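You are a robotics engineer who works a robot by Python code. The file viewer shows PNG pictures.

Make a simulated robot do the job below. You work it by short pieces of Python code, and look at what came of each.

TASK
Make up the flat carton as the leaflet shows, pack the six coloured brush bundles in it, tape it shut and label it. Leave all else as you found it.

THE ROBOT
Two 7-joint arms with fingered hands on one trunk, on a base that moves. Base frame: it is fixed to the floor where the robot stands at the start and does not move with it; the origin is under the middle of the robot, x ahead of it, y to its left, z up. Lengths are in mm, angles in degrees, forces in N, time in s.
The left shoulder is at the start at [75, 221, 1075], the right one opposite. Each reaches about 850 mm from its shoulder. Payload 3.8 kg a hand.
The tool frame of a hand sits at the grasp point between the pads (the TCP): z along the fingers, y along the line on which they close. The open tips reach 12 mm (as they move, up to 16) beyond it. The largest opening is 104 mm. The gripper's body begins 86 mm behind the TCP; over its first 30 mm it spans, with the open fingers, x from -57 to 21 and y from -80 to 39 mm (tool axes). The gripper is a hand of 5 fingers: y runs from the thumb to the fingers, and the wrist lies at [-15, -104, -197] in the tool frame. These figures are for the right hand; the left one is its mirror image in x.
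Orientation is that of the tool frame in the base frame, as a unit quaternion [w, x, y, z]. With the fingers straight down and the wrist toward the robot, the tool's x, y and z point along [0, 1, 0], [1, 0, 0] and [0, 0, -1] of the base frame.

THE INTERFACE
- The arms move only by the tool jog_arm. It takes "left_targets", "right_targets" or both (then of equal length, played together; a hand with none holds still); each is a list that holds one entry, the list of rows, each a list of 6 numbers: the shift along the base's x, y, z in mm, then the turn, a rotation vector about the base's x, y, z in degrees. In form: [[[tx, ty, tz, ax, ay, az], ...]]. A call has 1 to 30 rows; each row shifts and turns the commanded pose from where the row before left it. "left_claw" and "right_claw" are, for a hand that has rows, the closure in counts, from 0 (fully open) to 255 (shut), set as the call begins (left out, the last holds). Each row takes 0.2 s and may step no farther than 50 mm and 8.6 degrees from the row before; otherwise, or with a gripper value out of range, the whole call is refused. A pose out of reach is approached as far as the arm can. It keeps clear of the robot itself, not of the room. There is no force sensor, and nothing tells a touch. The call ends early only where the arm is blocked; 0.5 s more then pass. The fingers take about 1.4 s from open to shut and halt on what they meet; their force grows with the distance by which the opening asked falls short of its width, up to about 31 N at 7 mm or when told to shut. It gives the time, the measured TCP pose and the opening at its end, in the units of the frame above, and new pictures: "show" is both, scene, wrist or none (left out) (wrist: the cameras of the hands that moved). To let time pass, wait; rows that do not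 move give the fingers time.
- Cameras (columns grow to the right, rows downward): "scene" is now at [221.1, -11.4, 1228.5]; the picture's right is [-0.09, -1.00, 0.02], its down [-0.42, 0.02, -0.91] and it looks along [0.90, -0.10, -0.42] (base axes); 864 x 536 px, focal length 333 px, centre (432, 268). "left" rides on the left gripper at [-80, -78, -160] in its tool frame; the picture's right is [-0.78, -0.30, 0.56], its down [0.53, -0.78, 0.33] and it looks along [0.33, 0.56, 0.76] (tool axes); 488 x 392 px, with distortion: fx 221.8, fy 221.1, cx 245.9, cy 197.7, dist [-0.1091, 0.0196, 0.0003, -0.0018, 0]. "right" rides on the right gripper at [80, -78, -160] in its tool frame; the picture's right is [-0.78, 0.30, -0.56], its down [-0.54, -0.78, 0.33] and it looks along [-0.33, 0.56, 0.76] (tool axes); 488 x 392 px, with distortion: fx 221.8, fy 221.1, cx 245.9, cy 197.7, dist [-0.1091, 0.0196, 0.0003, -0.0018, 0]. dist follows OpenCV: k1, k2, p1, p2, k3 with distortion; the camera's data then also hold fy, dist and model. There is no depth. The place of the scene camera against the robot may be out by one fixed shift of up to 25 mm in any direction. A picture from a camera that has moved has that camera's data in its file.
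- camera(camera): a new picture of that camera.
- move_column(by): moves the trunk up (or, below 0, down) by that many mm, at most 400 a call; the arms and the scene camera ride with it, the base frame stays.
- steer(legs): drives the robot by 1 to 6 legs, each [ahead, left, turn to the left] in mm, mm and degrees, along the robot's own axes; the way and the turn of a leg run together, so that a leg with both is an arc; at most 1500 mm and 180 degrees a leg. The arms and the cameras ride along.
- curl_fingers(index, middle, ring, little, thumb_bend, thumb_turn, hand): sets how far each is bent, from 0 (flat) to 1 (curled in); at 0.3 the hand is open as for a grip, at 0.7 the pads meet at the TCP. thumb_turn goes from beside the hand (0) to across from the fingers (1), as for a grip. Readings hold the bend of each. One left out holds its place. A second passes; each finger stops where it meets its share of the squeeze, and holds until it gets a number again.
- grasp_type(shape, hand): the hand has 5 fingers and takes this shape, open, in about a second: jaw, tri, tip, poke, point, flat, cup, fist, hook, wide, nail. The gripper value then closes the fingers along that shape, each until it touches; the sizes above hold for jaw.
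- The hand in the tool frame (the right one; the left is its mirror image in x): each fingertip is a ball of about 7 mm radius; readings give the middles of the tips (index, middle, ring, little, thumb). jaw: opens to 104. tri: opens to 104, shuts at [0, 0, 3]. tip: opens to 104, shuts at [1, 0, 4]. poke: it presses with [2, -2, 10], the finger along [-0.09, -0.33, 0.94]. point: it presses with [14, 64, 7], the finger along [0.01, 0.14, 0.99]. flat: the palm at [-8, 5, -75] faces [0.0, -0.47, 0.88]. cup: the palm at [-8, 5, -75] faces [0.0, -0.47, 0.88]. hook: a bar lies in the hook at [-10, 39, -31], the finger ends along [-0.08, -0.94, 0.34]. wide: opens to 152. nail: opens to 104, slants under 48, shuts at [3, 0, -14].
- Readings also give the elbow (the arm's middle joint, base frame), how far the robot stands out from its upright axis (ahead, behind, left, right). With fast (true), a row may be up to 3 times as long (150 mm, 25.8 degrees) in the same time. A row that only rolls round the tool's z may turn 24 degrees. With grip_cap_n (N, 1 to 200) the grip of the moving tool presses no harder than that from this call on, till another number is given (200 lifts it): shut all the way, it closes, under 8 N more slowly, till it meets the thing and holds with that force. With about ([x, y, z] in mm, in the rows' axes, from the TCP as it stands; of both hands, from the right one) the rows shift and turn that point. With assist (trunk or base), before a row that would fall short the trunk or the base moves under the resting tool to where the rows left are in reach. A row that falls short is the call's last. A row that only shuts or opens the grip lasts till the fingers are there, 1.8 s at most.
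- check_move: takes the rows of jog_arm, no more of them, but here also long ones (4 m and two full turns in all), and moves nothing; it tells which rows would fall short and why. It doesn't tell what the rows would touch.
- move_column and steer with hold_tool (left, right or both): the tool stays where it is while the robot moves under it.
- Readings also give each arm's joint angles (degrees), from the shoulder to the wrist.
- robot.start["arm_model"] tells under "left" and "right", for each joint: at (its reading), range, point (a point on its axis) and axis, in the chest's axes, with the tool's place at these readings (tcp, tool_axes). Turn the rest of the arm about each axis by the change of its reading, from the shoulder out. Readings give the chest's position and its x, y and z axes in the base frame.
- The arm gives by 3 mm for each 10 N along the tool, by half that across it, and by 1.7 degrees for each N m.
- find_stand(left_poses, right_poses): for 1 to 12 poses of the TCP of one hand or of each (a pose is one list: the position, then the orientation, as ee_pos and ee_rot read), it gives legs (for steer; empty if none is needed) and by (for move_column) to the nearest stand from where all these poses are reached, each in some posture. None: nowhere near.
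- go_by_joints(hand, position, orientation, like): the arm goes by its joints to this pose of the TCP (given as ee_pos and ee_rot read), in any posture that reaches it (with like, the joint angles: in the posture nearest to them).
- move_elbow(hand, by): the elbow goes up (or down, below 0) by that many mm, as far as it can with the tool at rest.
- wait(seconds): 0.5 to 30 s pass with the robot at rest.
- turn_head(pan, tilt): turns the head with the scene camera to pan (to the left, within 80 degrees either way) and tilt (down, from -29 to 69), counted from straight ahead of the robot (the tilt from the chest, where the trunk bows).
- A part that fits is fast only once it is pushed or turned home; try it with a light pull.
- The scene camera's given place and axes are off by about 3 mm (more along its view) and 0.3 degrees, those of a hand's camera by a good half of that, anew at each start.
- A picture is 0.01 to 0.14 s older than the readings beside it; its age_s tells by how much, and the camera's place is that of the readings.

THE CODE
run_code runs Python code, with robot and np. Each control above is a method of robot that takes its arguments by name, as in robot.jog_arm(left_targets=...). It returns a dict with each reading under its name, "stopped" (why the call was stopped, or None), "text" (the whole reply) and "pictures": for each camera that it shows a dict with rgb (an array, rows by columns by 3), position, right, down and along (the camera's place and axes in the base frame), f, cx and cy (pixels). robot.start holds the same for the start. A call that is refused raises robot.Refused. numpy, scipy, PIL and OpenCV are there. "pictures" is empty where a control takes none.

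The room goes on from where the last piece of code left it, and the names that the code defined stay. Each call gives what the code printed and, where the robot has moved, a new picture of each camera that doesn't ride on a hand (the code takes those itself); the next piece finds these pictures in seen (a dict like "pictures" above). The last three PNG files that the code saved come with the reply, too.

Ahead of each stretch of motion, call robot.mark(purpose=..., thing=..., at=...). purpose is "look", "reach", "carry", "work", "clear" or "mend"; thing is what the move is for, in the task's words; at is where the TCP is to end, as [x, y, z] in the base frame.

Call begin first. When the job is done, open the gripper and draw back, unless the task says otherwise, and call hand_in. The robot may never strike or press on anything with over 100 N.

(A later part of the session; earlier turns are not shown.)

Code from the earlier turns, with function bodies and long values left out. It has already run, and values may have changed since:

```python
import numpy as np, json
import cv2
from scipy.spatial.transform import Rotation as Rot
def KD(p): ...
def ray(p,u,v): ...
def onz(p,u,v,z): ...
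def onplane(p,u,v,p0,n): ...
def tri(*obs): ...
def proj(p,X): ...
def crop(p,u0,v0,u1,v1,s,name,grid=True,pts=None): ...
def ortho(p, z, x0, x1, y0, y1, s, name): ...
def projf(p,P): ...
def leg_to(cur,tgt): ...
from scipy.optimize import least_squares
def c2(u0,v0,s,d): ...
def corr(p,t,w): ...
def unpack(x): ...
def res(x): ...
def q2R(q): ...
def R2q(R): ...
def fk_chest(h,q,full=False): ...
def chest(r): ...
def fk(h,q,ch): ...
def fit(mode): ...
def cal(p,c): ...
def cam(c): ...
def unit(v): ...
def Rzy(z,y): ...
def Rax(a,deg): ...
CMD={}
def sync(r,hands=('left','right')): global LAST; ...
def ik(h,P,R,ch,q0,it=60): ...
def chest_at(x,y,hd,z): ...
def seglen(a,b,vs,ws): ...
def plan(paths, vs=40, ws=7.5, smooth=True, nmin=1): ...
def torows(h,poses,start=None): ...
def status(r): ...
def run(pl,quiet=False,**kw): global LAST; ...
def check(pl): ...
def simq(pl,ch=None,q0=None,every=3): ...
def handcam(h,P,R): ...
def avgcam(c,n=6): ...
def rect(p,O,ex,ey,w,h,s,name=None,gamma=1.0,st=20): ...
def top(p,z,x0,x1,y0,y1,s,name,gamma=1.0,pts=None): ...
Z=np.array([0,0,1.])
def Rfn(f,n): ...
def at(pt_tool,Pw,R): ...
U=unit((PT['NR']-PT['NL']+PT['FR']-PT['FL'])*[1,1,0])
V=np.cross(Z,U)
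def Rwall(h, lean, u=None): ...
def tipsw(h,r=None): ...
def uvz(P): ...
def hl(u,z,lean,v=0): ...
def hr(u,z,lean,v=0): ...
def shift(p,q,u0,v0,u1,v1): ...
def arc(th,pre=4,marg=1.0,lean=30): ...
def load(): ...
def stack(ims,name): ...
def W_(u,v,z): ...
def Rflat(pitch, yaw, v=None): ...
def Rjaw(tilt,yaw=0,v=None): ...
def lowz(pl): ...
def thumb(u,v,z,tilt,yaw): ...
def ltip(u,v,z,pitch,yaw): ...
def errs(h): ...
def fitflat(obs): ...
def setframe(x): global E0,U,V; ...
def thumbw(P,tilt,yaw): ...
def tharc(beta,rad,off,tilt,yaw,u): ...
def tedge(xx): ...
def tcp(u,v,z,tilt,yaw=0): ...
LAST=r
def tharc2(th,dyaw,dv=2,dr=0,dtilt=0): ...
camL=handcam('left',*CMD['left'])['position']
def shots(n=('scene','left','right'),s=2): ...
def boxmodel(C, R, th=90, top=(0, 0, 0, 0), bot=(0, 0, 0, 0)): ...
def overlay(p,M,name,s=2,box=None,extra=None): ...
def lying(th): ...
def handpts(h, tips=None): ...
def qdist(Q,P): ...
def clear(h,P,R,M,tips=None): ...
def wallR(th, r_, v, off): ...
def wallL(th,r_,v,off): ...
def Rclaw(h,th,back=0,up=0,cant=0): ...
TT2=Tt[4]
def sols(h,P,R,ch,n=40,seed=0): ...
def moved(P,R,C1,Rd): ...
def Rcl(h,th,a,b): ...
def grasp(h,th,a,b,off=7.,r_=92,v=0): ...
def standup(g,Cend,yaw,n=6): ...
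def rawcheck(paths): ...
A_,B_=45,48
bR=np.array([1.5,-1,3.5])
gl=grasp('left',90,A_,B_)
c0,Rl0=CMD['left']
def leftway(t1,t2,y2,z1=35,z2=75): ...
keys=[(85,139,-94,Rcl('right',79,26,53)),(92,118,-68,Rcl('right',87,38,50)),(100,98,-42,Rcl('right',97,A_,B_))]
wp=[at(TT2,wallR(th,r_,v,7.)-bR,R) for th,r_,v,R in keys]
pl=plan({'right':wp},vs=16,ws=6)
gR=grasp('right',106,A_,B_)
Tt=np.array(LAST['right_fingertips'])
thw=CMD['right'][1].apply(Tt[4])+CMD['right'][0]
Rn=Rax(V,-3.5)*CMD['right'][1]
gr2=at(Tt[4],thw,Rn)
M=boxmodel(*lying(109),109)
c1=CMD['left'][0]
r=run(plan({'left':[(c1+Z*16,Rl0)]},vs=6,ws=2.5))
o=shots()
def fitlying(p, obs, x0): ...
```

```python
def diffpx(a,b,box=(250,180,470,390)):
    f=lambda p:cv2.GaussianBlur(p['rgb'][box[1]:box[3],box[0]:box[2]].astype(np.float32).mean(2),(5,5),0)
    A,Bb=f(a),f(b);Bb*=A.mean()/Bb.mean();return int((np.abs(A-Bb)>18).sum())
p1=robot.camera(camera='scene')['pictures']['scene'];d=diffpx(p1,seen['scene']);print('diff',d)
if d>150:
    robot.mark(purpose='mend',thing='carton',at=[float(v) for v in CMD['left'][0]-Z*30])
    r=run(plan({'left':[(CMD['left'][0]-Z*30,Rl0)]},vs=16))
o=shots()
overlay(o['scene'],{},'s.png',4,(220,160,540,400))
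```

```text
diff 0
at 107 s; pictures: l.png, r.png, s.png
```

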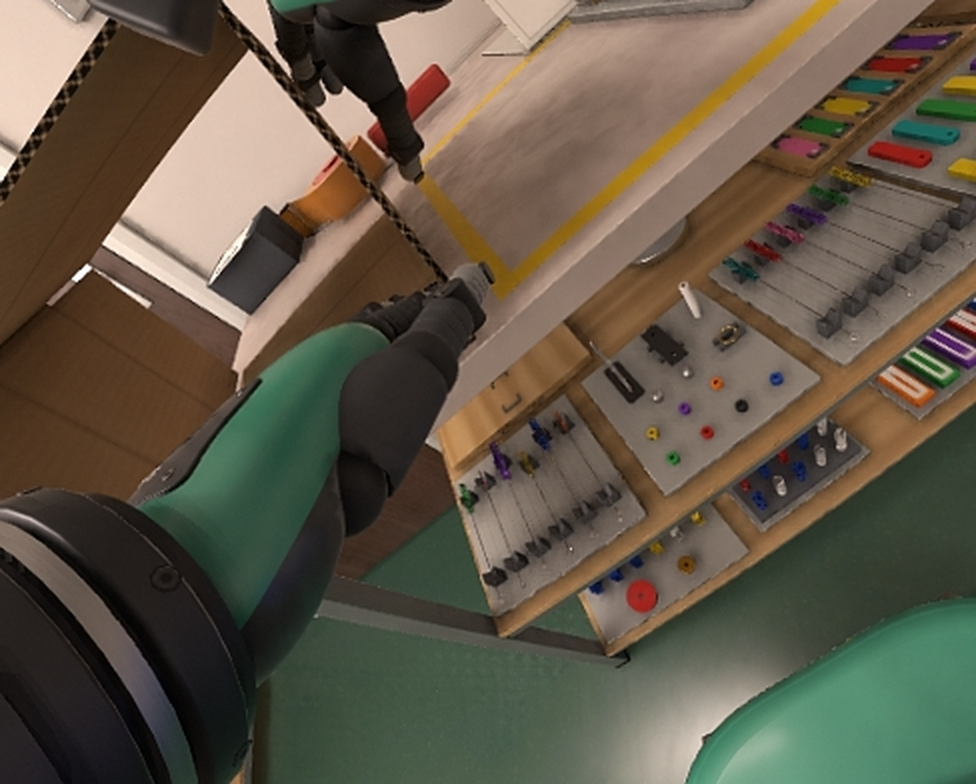

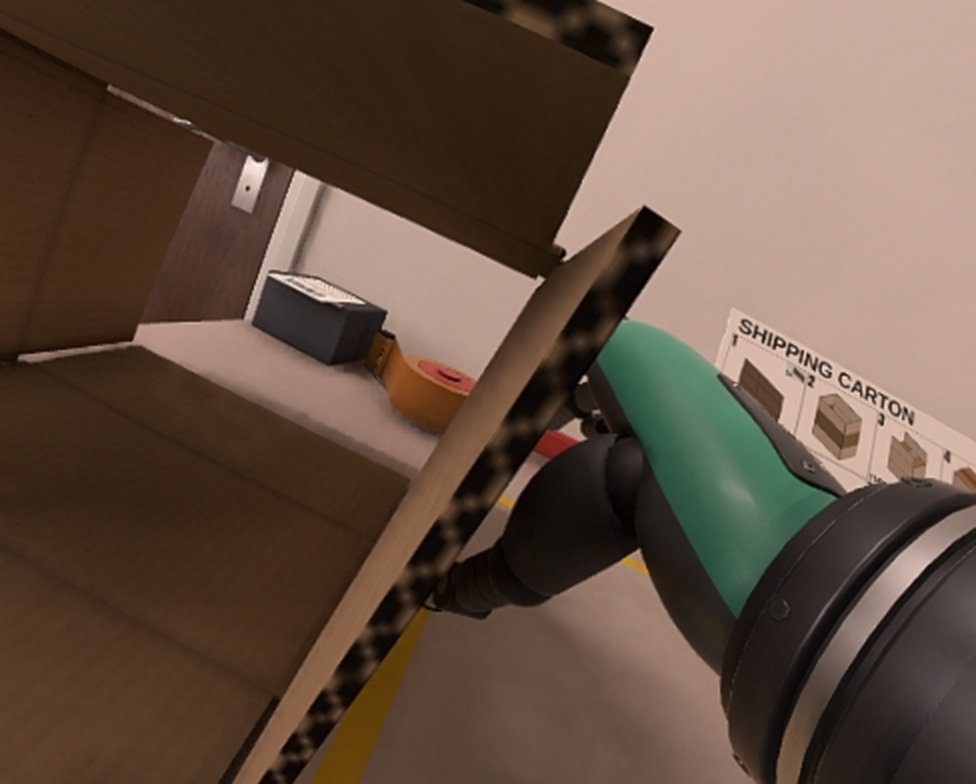

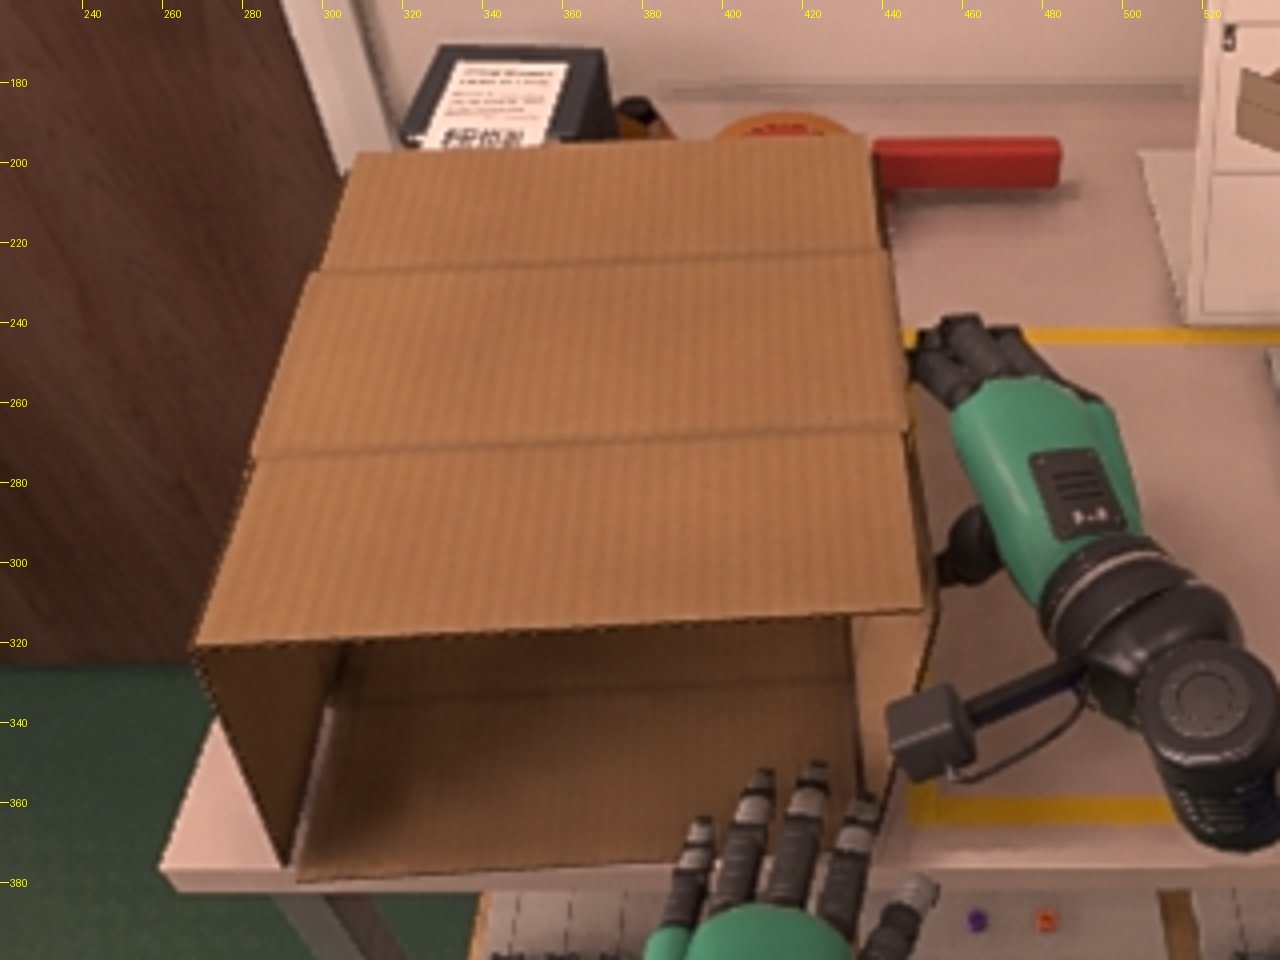

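```python
px=lambda X,Y,u0=220,v0=160,s=4:(u0+X/s-.5,v0+Y/s-.5)
obs=[('t2',2,*px(194,647)),('t2',3,*px(922,609)),('b2',2,*px(355,153)),('b2',3,*px(864,134)),('t0',3,*px(296,881)),('w2',2,*px(249,459)),('w2',3,*px(906,428))]
x,M=fitlying(o['scene'],obs,[610,0,5,84])
setframe(x[:3]);TH_=x[3]
overlay(o['scene'],M,'s.png',4,(220,160,540,400));overlay(o['right'],M,'r.png',2);overlay(o['left'],M,'l.png',2)
act=lambda h:(np.array(LAST[h+'_ee_pos']),q2R(LAST[h+'_ee_rot']))
for h in('left','right'): print(uvz(tipsw(h)),clear(h,*act(h),M))
```

```text
[613.1  -7.6   2.1  84.1] [ 0.1  1.  -0.1  0.9 -0.3  0.5 -0.2  0.5  0.1 -0.6  0.9 -1.  -0.6 -0.9]
[[ 255.  -144.5   30.4]
 [ 236.3 -128.6   31.3]
 [ 212.9 -132.4   34.4]
 [ 185.9 -152.4   38.2]
 [ 274.5 -191.4   49.2]] {'f0': (-1, 't1'), 'f1': (18, 't1'), 'f2': (24, 't0'), 'f3': (28, 't0'), 'th': (39, 't1'), 'palm': (93, 't1'), 'cuff': (135, 't2'), 'wrist': (167, 't2'), 'cam': (176, 't1'), 'bench': 23}
[[283.2  37.9 125.5]
 [298.9  41.6 120.1]
 [315.5  44.3 120.3]
 [333.7  39.2 126.1]
 [294.1 -31.9  57.8]] {'f0': (2, 'w1'), 'f1': (18, 'w1'), 'f2': (35, 'w1'), 'f3': (52, 'w1'), 'th': (20, 'w1'), 'palm': (23, 't1'), 'cuff': (42, 't1'), 'wrist': (64, 't1'), 'cam': (0, 't2'), 'bench': 50}
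at 107 s; pictures: s.png, r.png, l.png
```

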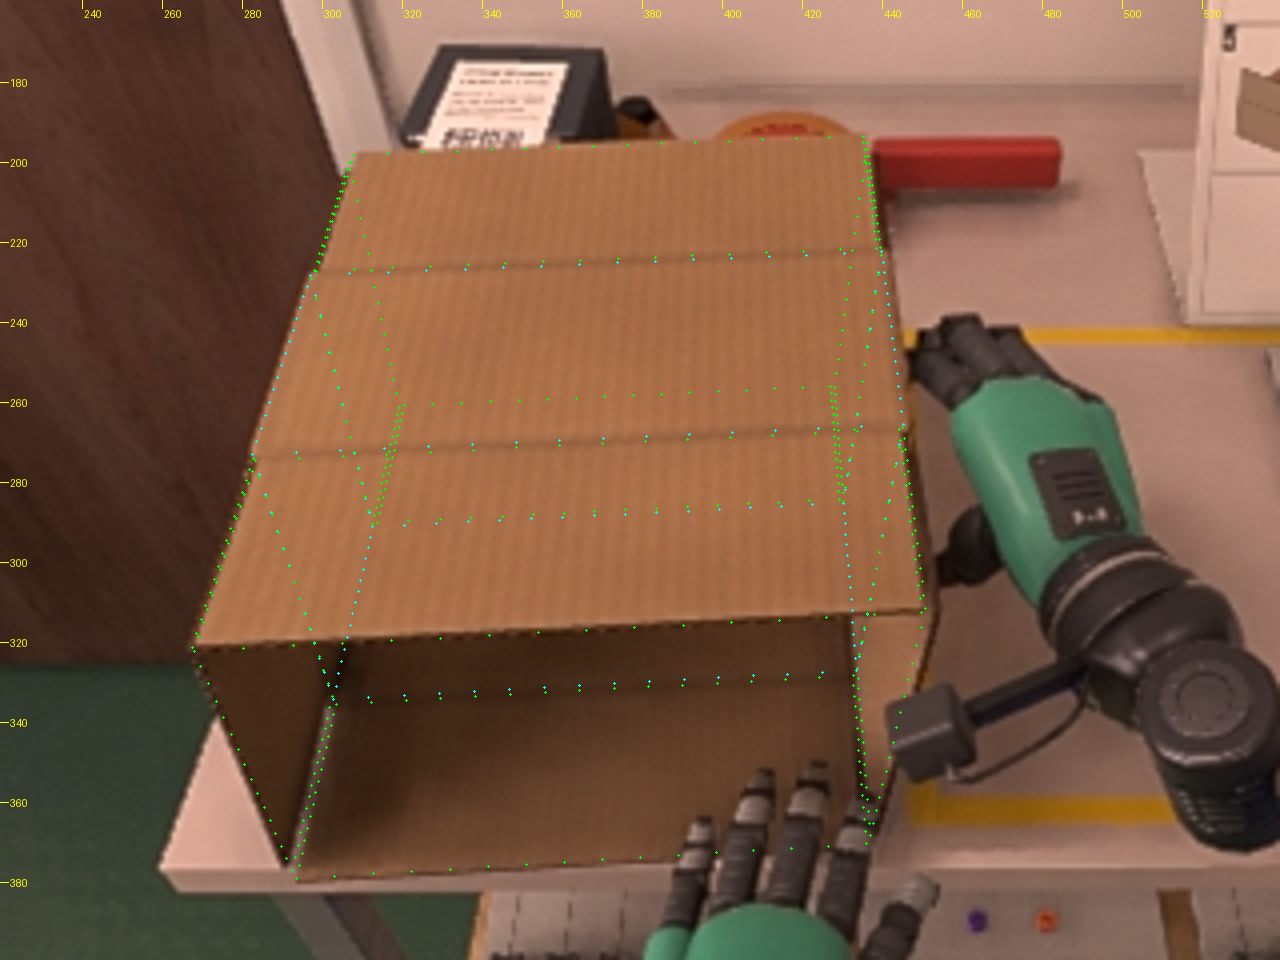

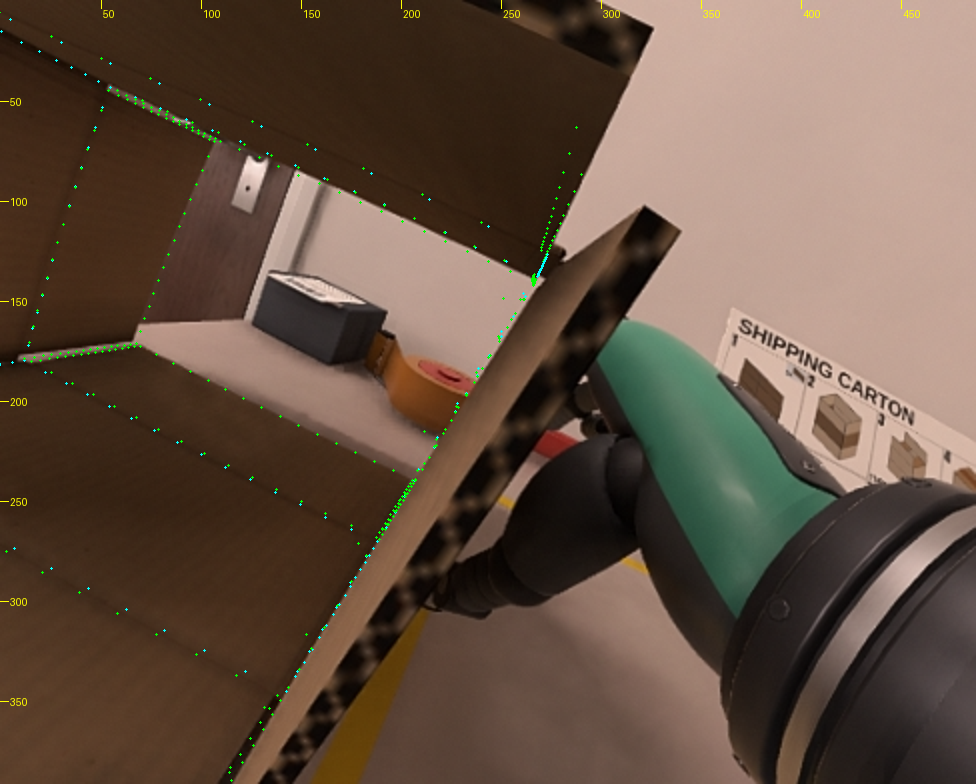

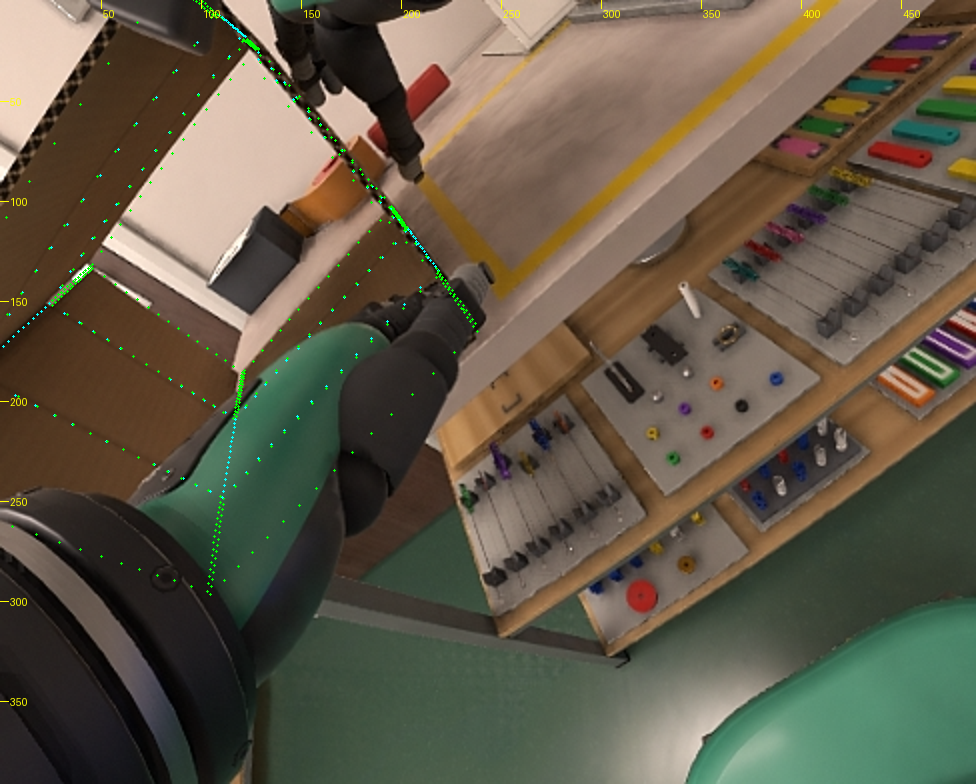

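```python
Tt=np.array(LAST['right_fingertips']);bR=np.array([2.5,0.6,3.8])
def two(h,Tt,pt,pi,b):
    # pose with the thumb tip at pt, index toward pi; tool z is b degrees off the inward normal
    s=1 if h=='right' else -1
    d=unit(pi-pt);n=-s*U;n=unit(n-d*(n@d));e=np.cross(d,n);e=e if e@(V-Z)>0 else -e
    R=Rzy(n*np.cos(np.radians(b))+e*np.sin(np.radians(b)),d)
    dd=unit(R.apply(Tt[0]-Tt[4]));ax=np.cross(dd,d);R=Rot.from_rotvec(unit(ax)*np.arcsin(np.linalg.norm(ax)))*R
    return at(Tt[4],pt,R)
def kk(th,rt,vt,offi,dr,b):
    L_=np.linalg.norm(Tt[0]-Tt[4]);dv=np.sqrt(L_**2-dr**2-(offi-9)**2)
    P,R=two('right',Tt,wallR(th,rt,vt,9),wallR(th,rt+dr,vt+dv,offi),b);return P-bR,R
wp=[kk(90,66,-35,9,68,50),kk(94,100,-38,10,68,48),kk(95,128,-40,8,70,46),kk(95,128,-40,-10,70,46)]
pl=plan({'right':wp},vs=14,ws=5)
for i,(P,R) in enumerate(pl['right']):
    t=uvz(R.apply(Tt)+P+bR);th=max(np.degrees(np.arctan2(a[2]-1.5,a[0]-260)+np.arcsin(9./np.hypot(a[2]-1.5,a[0]-260))) for a in t[[0,4]] if a[2]<184)
    print(i,t[0],t[1],t[4],round(th),clear('right',P+bR,R,boxmodel(*lying(th),th)))
simq(pl);print(rawcheck({'right':wp}))
```

```text
0 [279.3  37.4 126.5] [294.4  41.7 119.7] [287.5 -32.5  58.5] 85 {'f0': (1, 'w1'), 'f1': (16, 'w1'), 'f2': (32, 'w1'), 'f3': (51, 'w1'), 'th': (14, 'w1'), 'palm': (28, 't1'), 'cuff': (50, 't1'), 'wrist': (73, 't1'), 'cam': (2, 't2'), 'bench': 51}
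1 [275.7  36.8 128.5] [290.   41.6 120.6] [281.3 -33.1  60.3] 87 {'f0': (0, 'w1'), 'f1': (15, 'w1'), 'f2': (31, 'w1'), 'f3': (50, 'w1'), 'th': (10, 'w1'), 'palm': (35, 't1'), 'cuff': (60, 't1'), 'wrist': (83, 't1'), 'cam': (8, 't2'), 'bench': 53}
2 [272.4  36.2 131.3] [285.9  41.5 122.3] [275.4 -33.9  63.1] 88 {'f0': (1, 'w1'), 'f1': (14, 'w1'), 'f2': (30, 'w1'), 'f3': (49, 'w1'), 'th': (5, 'w1'), 'palm': (41, 't1'), 'cuff': (68, 't1'), 'wrist': (91, 't1'), 'cam': (17, 't2'), 'bench': 56}
3 [269.5  35.4 134.8] [282.   41.2 124.8] [270.  -34.8  66.7] 90 {'f0': (0, 'w1'), 'f1': (13, 'w1'), 'f2': (28, 'w1'), 'f3': (48, 'w1'), 'th': (1, 'w1'), 'palm': (47, 'w1'), 'cuff': (74, 't1'), 'wrist': (99, 't1'), 'cam': (27, 't1'), 'bench': 59}
4 [265.3  34.5 142.8] [277.5  40.6 132.6] [266.5 -35.8  74.8] 92 {'f0': (2, 'w1'), 'f1': (13, 'w1'), 'f2': (28, 'w1'), 'f3': (48, 'w1'), 'th': (1, 'w1'), 'palm': (51, 'w1'), 'cuff': (79, 't1'), 'wrist': (104, 't1'), 'cam': (34, 't1'), 'bench': 67}
5 [261.1  33.3 158.4] [273.2  39.6 148.2] [263.8 -37.   90.5] 93 {'f0': (2, 'w1'), 'f1': (13, 'w1'), 'f2': (28, 'w1'), 'f3': (48, 'w1'), 'th': (1, 'w1'), 'palm': (53, 'w1'), 'cuff': (82, 't1'), 'wrist': (108, 't1'), 'cam': (41, 't2'), 'bench': 83}
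6 [257.3  31.8 173.9] [269.2  38.4 163.7] [261.4 -38.3 105.7] 94 {'f0': (1, 'w1'), 'f1': (12, 'w1'), 'f2': (27, 'w1'), 'f3': (47, 'w1'), 'th': (1, 'w1'), 'palm': (55, 'w1'), 'cuff': (85, 't1'), 'wrist': (111, 't1'), 'cam': (49, 't2'), 'bench': 98}
7 [253.9  29.7 191.6] [265.7  36.7 181.5] [259.6 -39.4 122.7] 94 {'f0': (5, 'w1'), 'f1': (11, 'w1'), 'f2': (25, 'w1'), 'f3': (45, 'w1'), 'th': (1, 'w1'), 'palm': (58, 'w1'), 'cuff': (87, 't1'), 'wrist': (114, 't1'), 'cam': (59, 't2'), 'bench': 115}
8 [249.6  28.1 199.4] [261.3  35.5 189.5] [257.9 -40.1 129.8] 95 {'f0': (11, 'w1'), 'f1': (10, 'w1'), 'f2': (23, 'w1'), 'f3': (43, 'w1'), 'th': (0, 'w1'), 'palm': (61, 'w1'), 'cuff': (89, 't1'), 'wrist': (117, 't1'), 'cam': (65, 't2'), 'bench': 122}
9 [241.5  26.8 198.8] [253.3  35.  189.7] [258.3 -40.3 129.7] 95 {'f0': (9, 'w2'), 'f1': (4, 'w1'), 'f2': (15, 'w1'), 'f3': (34, 'w1'), 'th': (1, 'w1'), 'palm': (58, 'w1'), 'cuff': (91, 't1'), 'wrist': (120, 't1'), 'cam': (67, 't2'), 'bench': 122}
10 [232.8  25.6 197.9] [244.6  34.5 189.5] [257.8 -40.  129.8] 95 {'f0': (9, 'w2'), 'f1': (0, 'w1'), 'f2': (7, 'w1'), 'f3': (26, 'w2'), 'th': (0, 'w1'), 'palm': (56, 'w1'), 'cuff': (92, 't1'), 'wrist': (124, 't1'), 'cam': (69, 't2'), 'bench': 122}
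right 0 [ 44  37 -84  94 -55 -39 130] 0.0 elb [1256. -352. 1099.]
right 3 [ 43  37 -83  89 -76 -32 161] 0.0 elb [1255. -355. 1096.]
right 6 [ 46  40 -83  95 -71 -28 158] 0.0 elb [1267. -350. 1111.]
right 9 [ 50  42 -83  97 -71 -21 157] 0.0 elb [1276. -342. 1129.]
right 10 [ 53  42 -84  97 -72 -17 156] 0.0 elb [1275. -336. 1136.]
every row is in reach
at 107 s; pictures: scene
```

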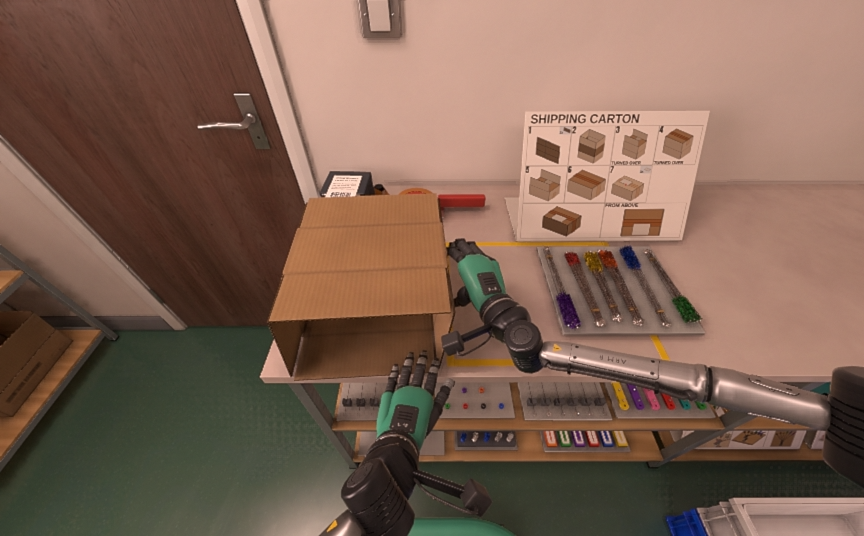

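```python
for dr,b in[(82,50),(86,50),(86,55),(90,50)]:
    P,R=kk(96,188-dr+4,-25,-12,dr-3,b);t=uvz(R.apply(Tt)+P+bR)
    print(dr,b,np.round(t).tolist(),clear('right',P+bR,R,boxmodel(*lying(96),96)),round(np.degrees((R*CMD['right'][1].inv()).magnitude())))
wp=[kk(90,66,-30,9,72,52),kk(94,92,-26,10,80,52),kk(96,112,-24,8,85,52),kk(96,113,-24,-13,84,52)]
pl=plan({'right':wp},vs=14,ws=5)
for i,(P,R) in enumerate(pl['right']):
    t=uvz(R.apply(Tt)+P+bR);th=max(np.degrees(np.arctan2(a[2]-1.5,a[0]-260)+np.arcsin(9./np.hypot(a[2]-1.5,a[0]-260))) for a in t[[0,4]] if a[2]<184)
    print(i,t[0],t[1],t[4],round(th),clear('right',P+bR,R,boxmodel(*lying(th),th)))
simq(pl);print(rawcheck({'right':wp}))
```

```text
82 50 [[228.0, 29.0, 188.0], [241.0, 39.0, 182.0], [255.0, 47.0, 182.0], [275.0, 49.0, 186.0], [257.0, -25.0, 112.0]] {'f0': (-1, 'w2'), 'f1': (-7, 'w2'), 'f2': (6, 'w1'), 'f3': (25, 'w1'), 'th': (1, 'w1'), 'palm': (44, 'w2'), 'cuff': (83, 't1'), 'wrist': (114, 't1'), 'cam': (44, 't1'), 'bench': 104} 23
86 50 [[228.0, 22.0, 188.0], [241.0, 33.0, 183.0], [255.0, 41.0, 184.0], [274.0, 43.0, 188.0], [258.0, -25.0, 108.0]] {'f0': (-1, 'w2'), 'f1': (-6, 'w2'), 'f2': (6, 'w1'), 'f3': (26, 'w1'), 'th': (1, 'w1'), 'palm': (42, 'w2'), 'cuff': (83, 't1'), 'wrist': (114, 't1'), 'cam': (44, 't1'), 'bench': 100} 25
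86 55 [[228.0, 22.0, 188.0], [242.0, 32.0, 184.0], [257.0, 39.0, 185.0], [276.0, 39.0, 190.0], [258.0, -25.0, 108.0]] {'f0': (-1, 'w2'), 'f1': (-5, 'w1'), 'f2': (8, 'w1'), 'f3': (27, 'w1'), 'th': (1, 'w1'), 'palm': (36, 't1'), 'cuff': (73, 't1'), 'wrist': (103, 't1'), 'cam': (34, 't2'), 'bench': 100} 22
90 50 [[228.0, 14.0, 188.0], [241.0, 25.0, 184.0], [255.0, 34.0, 186.0], [274.0, 35.0, 190.0], [258.0, -25.0, 104.0]] {'f0': (-1, 'w2'), 'f1': (-5, 'w2'), 'f2': (6, 'w1'), 'f3': (26, 'w1'), 'th': (1, 'w1'), 'palm': (40, 't1'), 'cuff': (82, 't1'), 'wrist': (113, 't1'), 'cam': (46, 't1'), 'bench': 96} 28
0 [279.2  37.4 127.2] [294.3  41.7 120.6] [287.4 -31.5  58.3] 85 {'f0': (0, 'w1'), 'f1': (16, 'w1'), 'f2': (32, 'w1'), 'f3': (51, 'w1'), 'th': (14, 'w1'), 'palm': (28, 't1'), 'cuff': (50, 't1'), 'wrist': (73, 't1'), 'cam': (3, 't2'), 'bench': 51}
1 [275.4  37.  130.2] [289.9  41.9 122.6] [281.1 -30.9  60.1] 87 {'f0': (1, 'w1'), 'f1': (15, 'w1'), 'f2': (32, 'w1'), 'f3': (51, 'w1'), 'th': (10, 'w1'), 'palm': (34, 't1'), 'cuff': (58, 't1'), 'wrist': (81, 't1'), 'cam': (9, 't1'), 'bench': 53}
2 [272.1  36.6 134.2] [285.8  42.1 125.7] [275.1 -30.4  63.1] 89 {'f0': (0, 'w1'), 'f1': (14, 'w1'), 'f2': (30, 'w1'), 'f3': (50, 'w1'), 'th': (5, 'w1'), 'palm': (40, 't1'), 'cuff': (65, 't1'), 'wrist': (89, 't1'), 'cam': (16, 't1'), 'bench': 56}
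3 [269.2  36.2 139.1] [282.   42.3 129.6] [269.5 -30.   67.1] 90 {'f0': (1, 'w1'), 'f1': (13, 'w1'), 'f2': (29, 'w1'), 'f3': (48, 'w1'), 'th': (1, 'w1'), 'palm': (45, 't1'), 'cuff': (71, 't1'), 'wrist': (95, 't1'), 'cam': (24, 't1'), 'bench': 60}
4 [264.7  34.2 149.8] [277.5  40.9 140.8] [266.5 -28.3  74.6] 92 {'f0': (1, 'w1'), 'f1': (14, 'w1'), 'f2': (29, 'w1'), 'f3': (49, 'w1'), 'th': (1, 'w1'), 'palm': (47, 't1'), 'cuff': (74, 't1'), 'wrist': (98, 't1'), 'cam': (29, 't1'), 'bench': 67}
5 [260.3  31.6 166.1] [273.1  39.  157.7] [264.  -26.8  87.8] 93 {'f0': (1, 'w1'), 'f1': (14, 'w1'), 'f2': (29, 'w1'), 'f3': (48, 'w1'), 'th': (1, 'w1'), 'palm': (48, 't1'), 'cuff': (75, 't1'), 'wrist': (100, 't1'), 'cam': (33, 't1'), 'bench': 80}
6 [255.2  28.7 181.8] [268.   36.7 174. ] [261.2 -25.4 100.5] 95 {'f0': (1, 'w1'), 'f1': (13, 'w1'), 'f2': (28, 'w1'), 'f3': (48, 'w1'), 'th': (0, 'w1'), 'palm': (49, 't1'), 'cuff': (76, 't1'), 'wrist': (101, 't1'), 'cam': (35, 't2'), 'bench': 93}
7 [249.2  25.4 196.6] [262.1  33.9 189.6] [258.2 -24.4 112.9] 96 {'f0': (9, 'w1'), 'f1': (13, 'w1'), 'f2': (27, 'w1'), 'f3': (47, 'w1'), 'th': (0, 'w1'), 'palm': (49, 't1'), 'cuff': (77, 't1'), 'wrist': (102, 't1'), 'cam': (38, 't2'), 'bench': 103}
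8 [241.9  23.5 197.9] [254.9  32.6 191.8] [257.1 -24.2 113.9] 96 {'f0': (9, 'w2'), 'f1': (9, 'w1'), 'f2': (22, 'w1'), 'f3': (42, 'w1'), 'th': (0, 'w1'), 'palm': (47, 't1'), 'cuff': (78, 't1'), 'wrist': (105, 't1'), 'cam': (39, 't2'), 'bench': 106}
9 [234.   22.2 197.2] [247.1  31.8 192. ] [257.1 -24.3 114.3] 96 {'f0': (8, 'w2'), 'f1': (5, 'w1'), 'f2': (15, 'w1'), 'f3': (35, 'w2'), 'th': (1, 'w1'), 'palm': (44, 't1'), 'cuff': (79, 't1'), 'wrist': (107, 't1'), 'cam': (40, 't2'), 'bench': 107}
10 [226.5  21.  196.1] [239.4  31.2 191.9] [257.1 -24.  114.8] 96 {'f0': (7, 'w2'), 'f1': (3, 'w2'), 'f2': (9, 'w1'), 'f3': (28, 'w1'), 'th': (1, 'w1'), 'palm': (41, 'w1'), 'cuff': (79, 't1'), 'wrist': (109, 't1'), 'cam': (40, 't2'), 'bench': 107}
right 0 [ 44  37 -85  94 -56 -40 131] 0.0 elb [1254. -352. 1098.]
right 3 [ 43  36 -85  88 -78 -36 161] 0.0 elb [1251. -352. 1095.]
right 6 [ 45  37 -85  90 -84 -39 160] 0.0 elb [1254. -347. 1101.]
right 9 [ 49  38 -87  93 -87 -33 155] 0.0 elb [1260. -338. 1116.]
right 10 [ 51  39 -88  93 -86 -29 152] 0.0 elb [1262. -334. 1123.]
every row is in reach
at 107 s; pictures: scene
```

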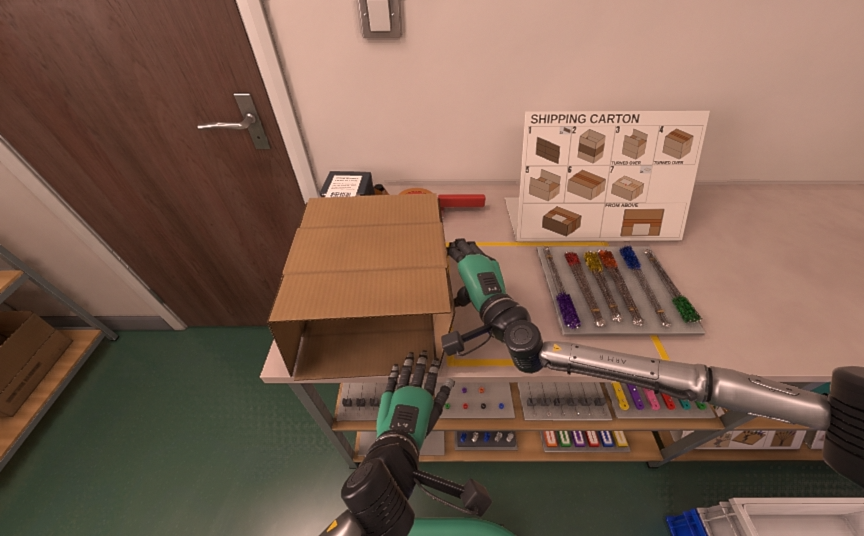

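```python
wp=[kk(90,66,-30,9,72,52),kk(94,92,-26,10,80,52),kk(96,114,-24,8,85,52),kk(96,117,-24,-24,80,52)]
P,R=wp[-1];print(np.round(uvz(R.apply(Tt)+P+bR)).tolist(),clear('right',P+bR,R,boxmodel(*lying(96),96)))
robot.mark(purpose='mend',thing='carton',at=[float(v) for v in wp[-1][0]])
r=run(plan({'left':[(CMD['left'][0]-Z*34,Rl0)]},vs=12))
print(uvz(tipsw('left')))
if not r['stopped']: r=run(plan({'right':wp},vs=13,ws=5))
print(uvz(tipsw('right')))
o=shots()
M=boxmodel(*lying(96),96)
overlay(o['scene'],M,'s.png',4,(220,160,540,400));overlay(o['right'],M,'r.png',2)
```

```text
[[216.0, 22.0, 195.0], [228.0, 32.0, 192.0], [242.0, 42.0, 194.0], [261.0, 44.0, 201.0], [257.0, -24.0, 119.0]] {'f0': (6, 'w2'), 'f1': (3, 'w2'), 'f2': (5, 'w1'), 'f3': (19, 'w1'), 'th': (1, 'w1'), 'palm': (38, 'w2'), 'cuff': (78, 't1'), 'wrist': (111, 't1'), 'cam': (42, 't2'), 'bench': 111}
t 107.9 stopped: None
  left [ 848.8 -227.6  782.1] err [ 2.4 -0.   6. ] [ 1.  -0.1 -0.2] w 0.0 bend [0.0, 0.0, 0.0, 0.03, 0.7, 0.0] q [-18  23 -44 114 -39 -49  57] elb [ 562. -576. 1013.]
  right [905.3   3.7 914.3] err [2.5 0.2 4. ] [ 0.2 -0.1  0.1] w 83.7 bend [0.38, 0.38, 0.38, 0.4, 0.38, 0.98] q [ 45  38 -85  96 -49 -42 122] elb [1260. -349. 1102.]
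[[ 256.8 -144.5    7.7]
 [ 239.  -127.3    7.1]
 [ 215.6 -132.2    8.4]
 [ 187.4 -154.    10.4]
 [ 276.5 -192.8   20.4]]
t 110.9 stopped: None
  left [ 848.9 -225.7  783.5] err [2.5 1.9 7.4] [ 1.6 -0.2 -0.1] w 0.0 bend [0.0, 0.0, 0.0, 0.02, 0.7, 0.0] q [-18  22 -44 114 -40 -49  58] elb [ 562. -576. 1013.]
  right [853.3  -3.4 977.1] err [ 2.6 -2.5  1.5] [ 0.2 -0.3  0.1] w 84.9 bend [0.38, 0.38, 0.38, 0.4, 0.37, 0.98] q [ 53  40 -86  96 -80 -20 144] elb [1269. -329. 1135.]
[[215.3  18.3 192.6]
 [228.2  29.7 191. ]
 [241.9  38.4 192.1]
 [260.8  40.3 200.3]
 [257.2 -28.7 115.2]]
at 111 s; pictures: scene, l.png, s.png, r.png
```

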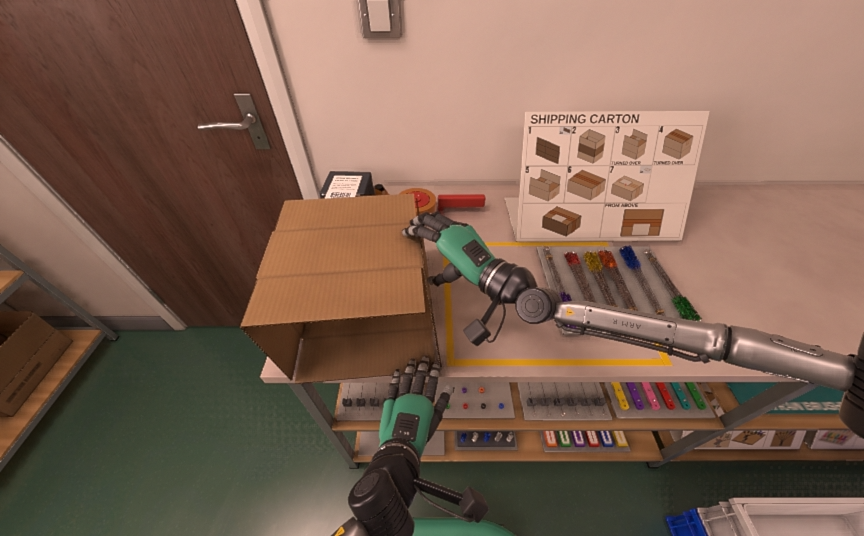

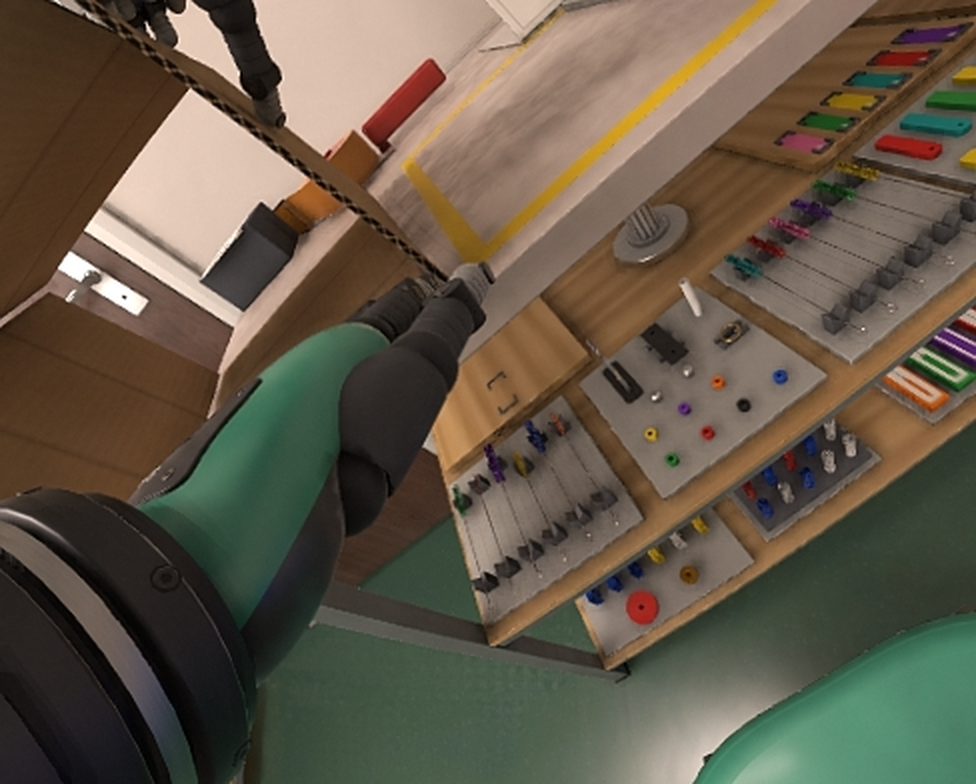

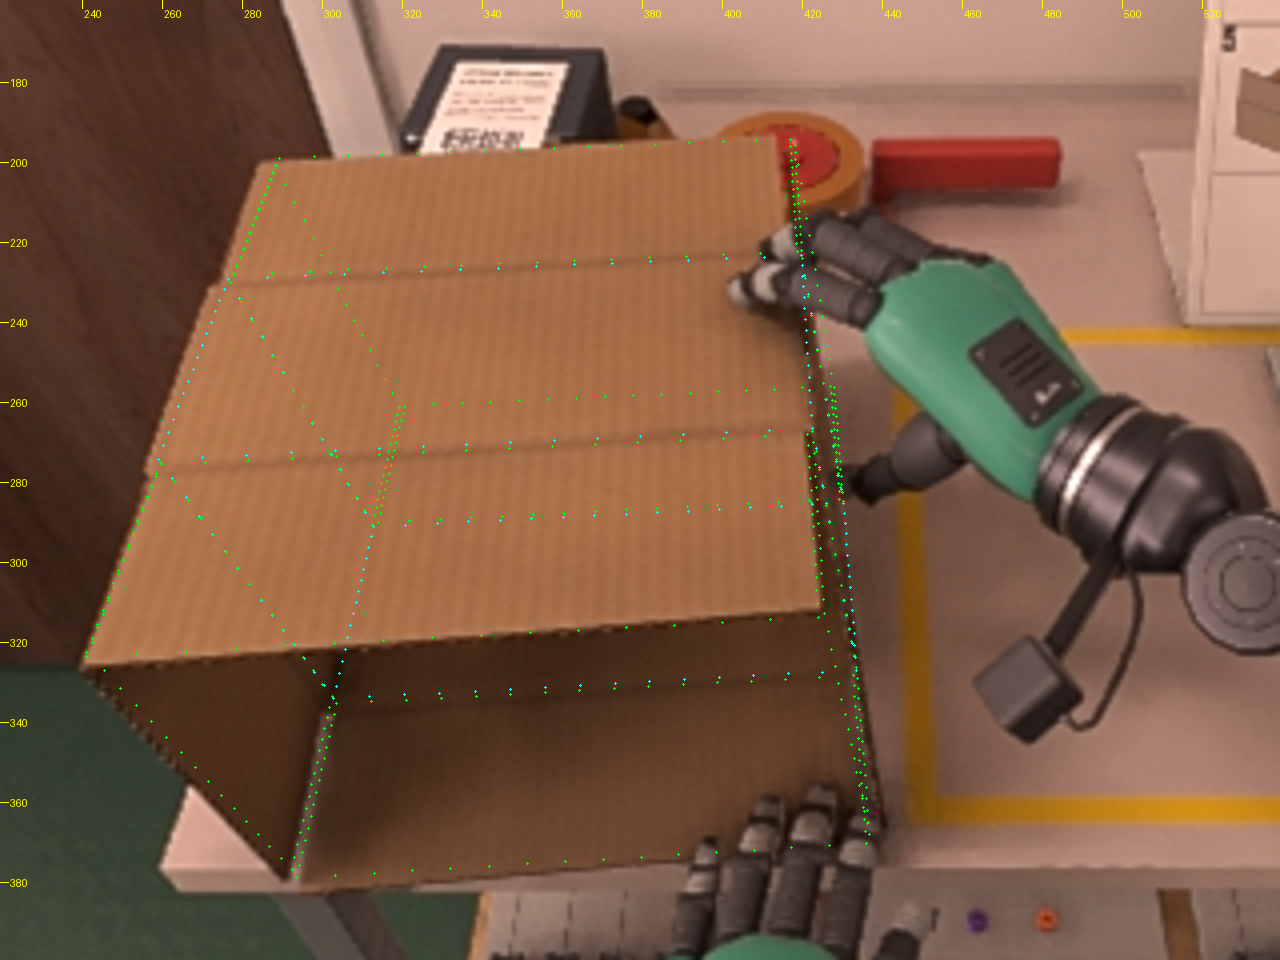

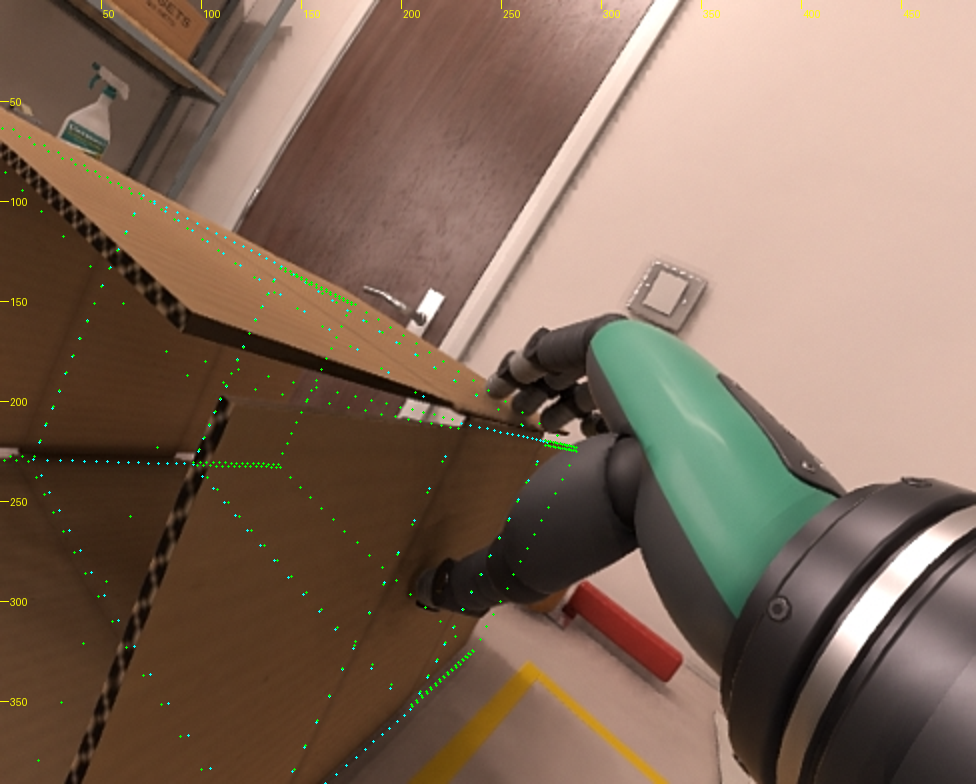

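```python
r=run(plan({'right':[(CMD['right'][0]-Z*8,CMD['right'][1])]},vs=4))
print(uvz(tipsw('right')));print(np.array(r['right_fingertips']))
o=shots(('scene','right'))
obs=[('t2',2,*px(82,664)),('t2',3,*px(820,609)),('b2',2,*px(258,162)),('b2',3,*px(775,135)),('t0',3,*px(301,890))]
x,M=fitlying(o['scene'],obs,[610,0,5,96])
overlay(o['scene'],M,'s.png',4,(220,160,540,400));overlay(o['right'],M,'r.png',2)
```

```text
t 111.8 stopped: None
  left [ 848.8 -225.6  783.7] err [2.4 2.  7.6] [ 1.6 -0.2 -0.1] w 0.0 bend [0.0, 0.0, 0.0, 0.02, 0.7, 0.0] q [-18  22 -44 114 -40 -49  57] elb [ 559. -578. 1012.]
  right [852.3  -3.3 974. ] err [ 1.6 -2.4  6.4] [ 0.6 -0.   0.2] w 83.1 bend [0.37, 0.36, 0.38, 0.39, 0.39, 0.98] q [ 52  39 -86  94 -83 -21 147] elb [1265. -333. 1128.]
[[213.7  18.5 189.8]
 [226.2  29.3 190.3]
 [241.   38.2 189.3]
 [259.9  40.1 197.5]
 [255.3 -27.3 112.1]]
[[  6.2  49.7   4.1]
 [-10.2  50.8   2.7]
 [-27.2  48.9  -0.1]
 [-41.8  49.1 -14.7]
 [  0.6 -49.5   3.6]]
[610.7 -11.7   3.8  96.5] [ 0.7  0.7 -0.4  0.1  0.5  0.7 -0.6  0.4 -0.3 -1.1]
at 112 s; pictures: scene, s.png, r.png
```

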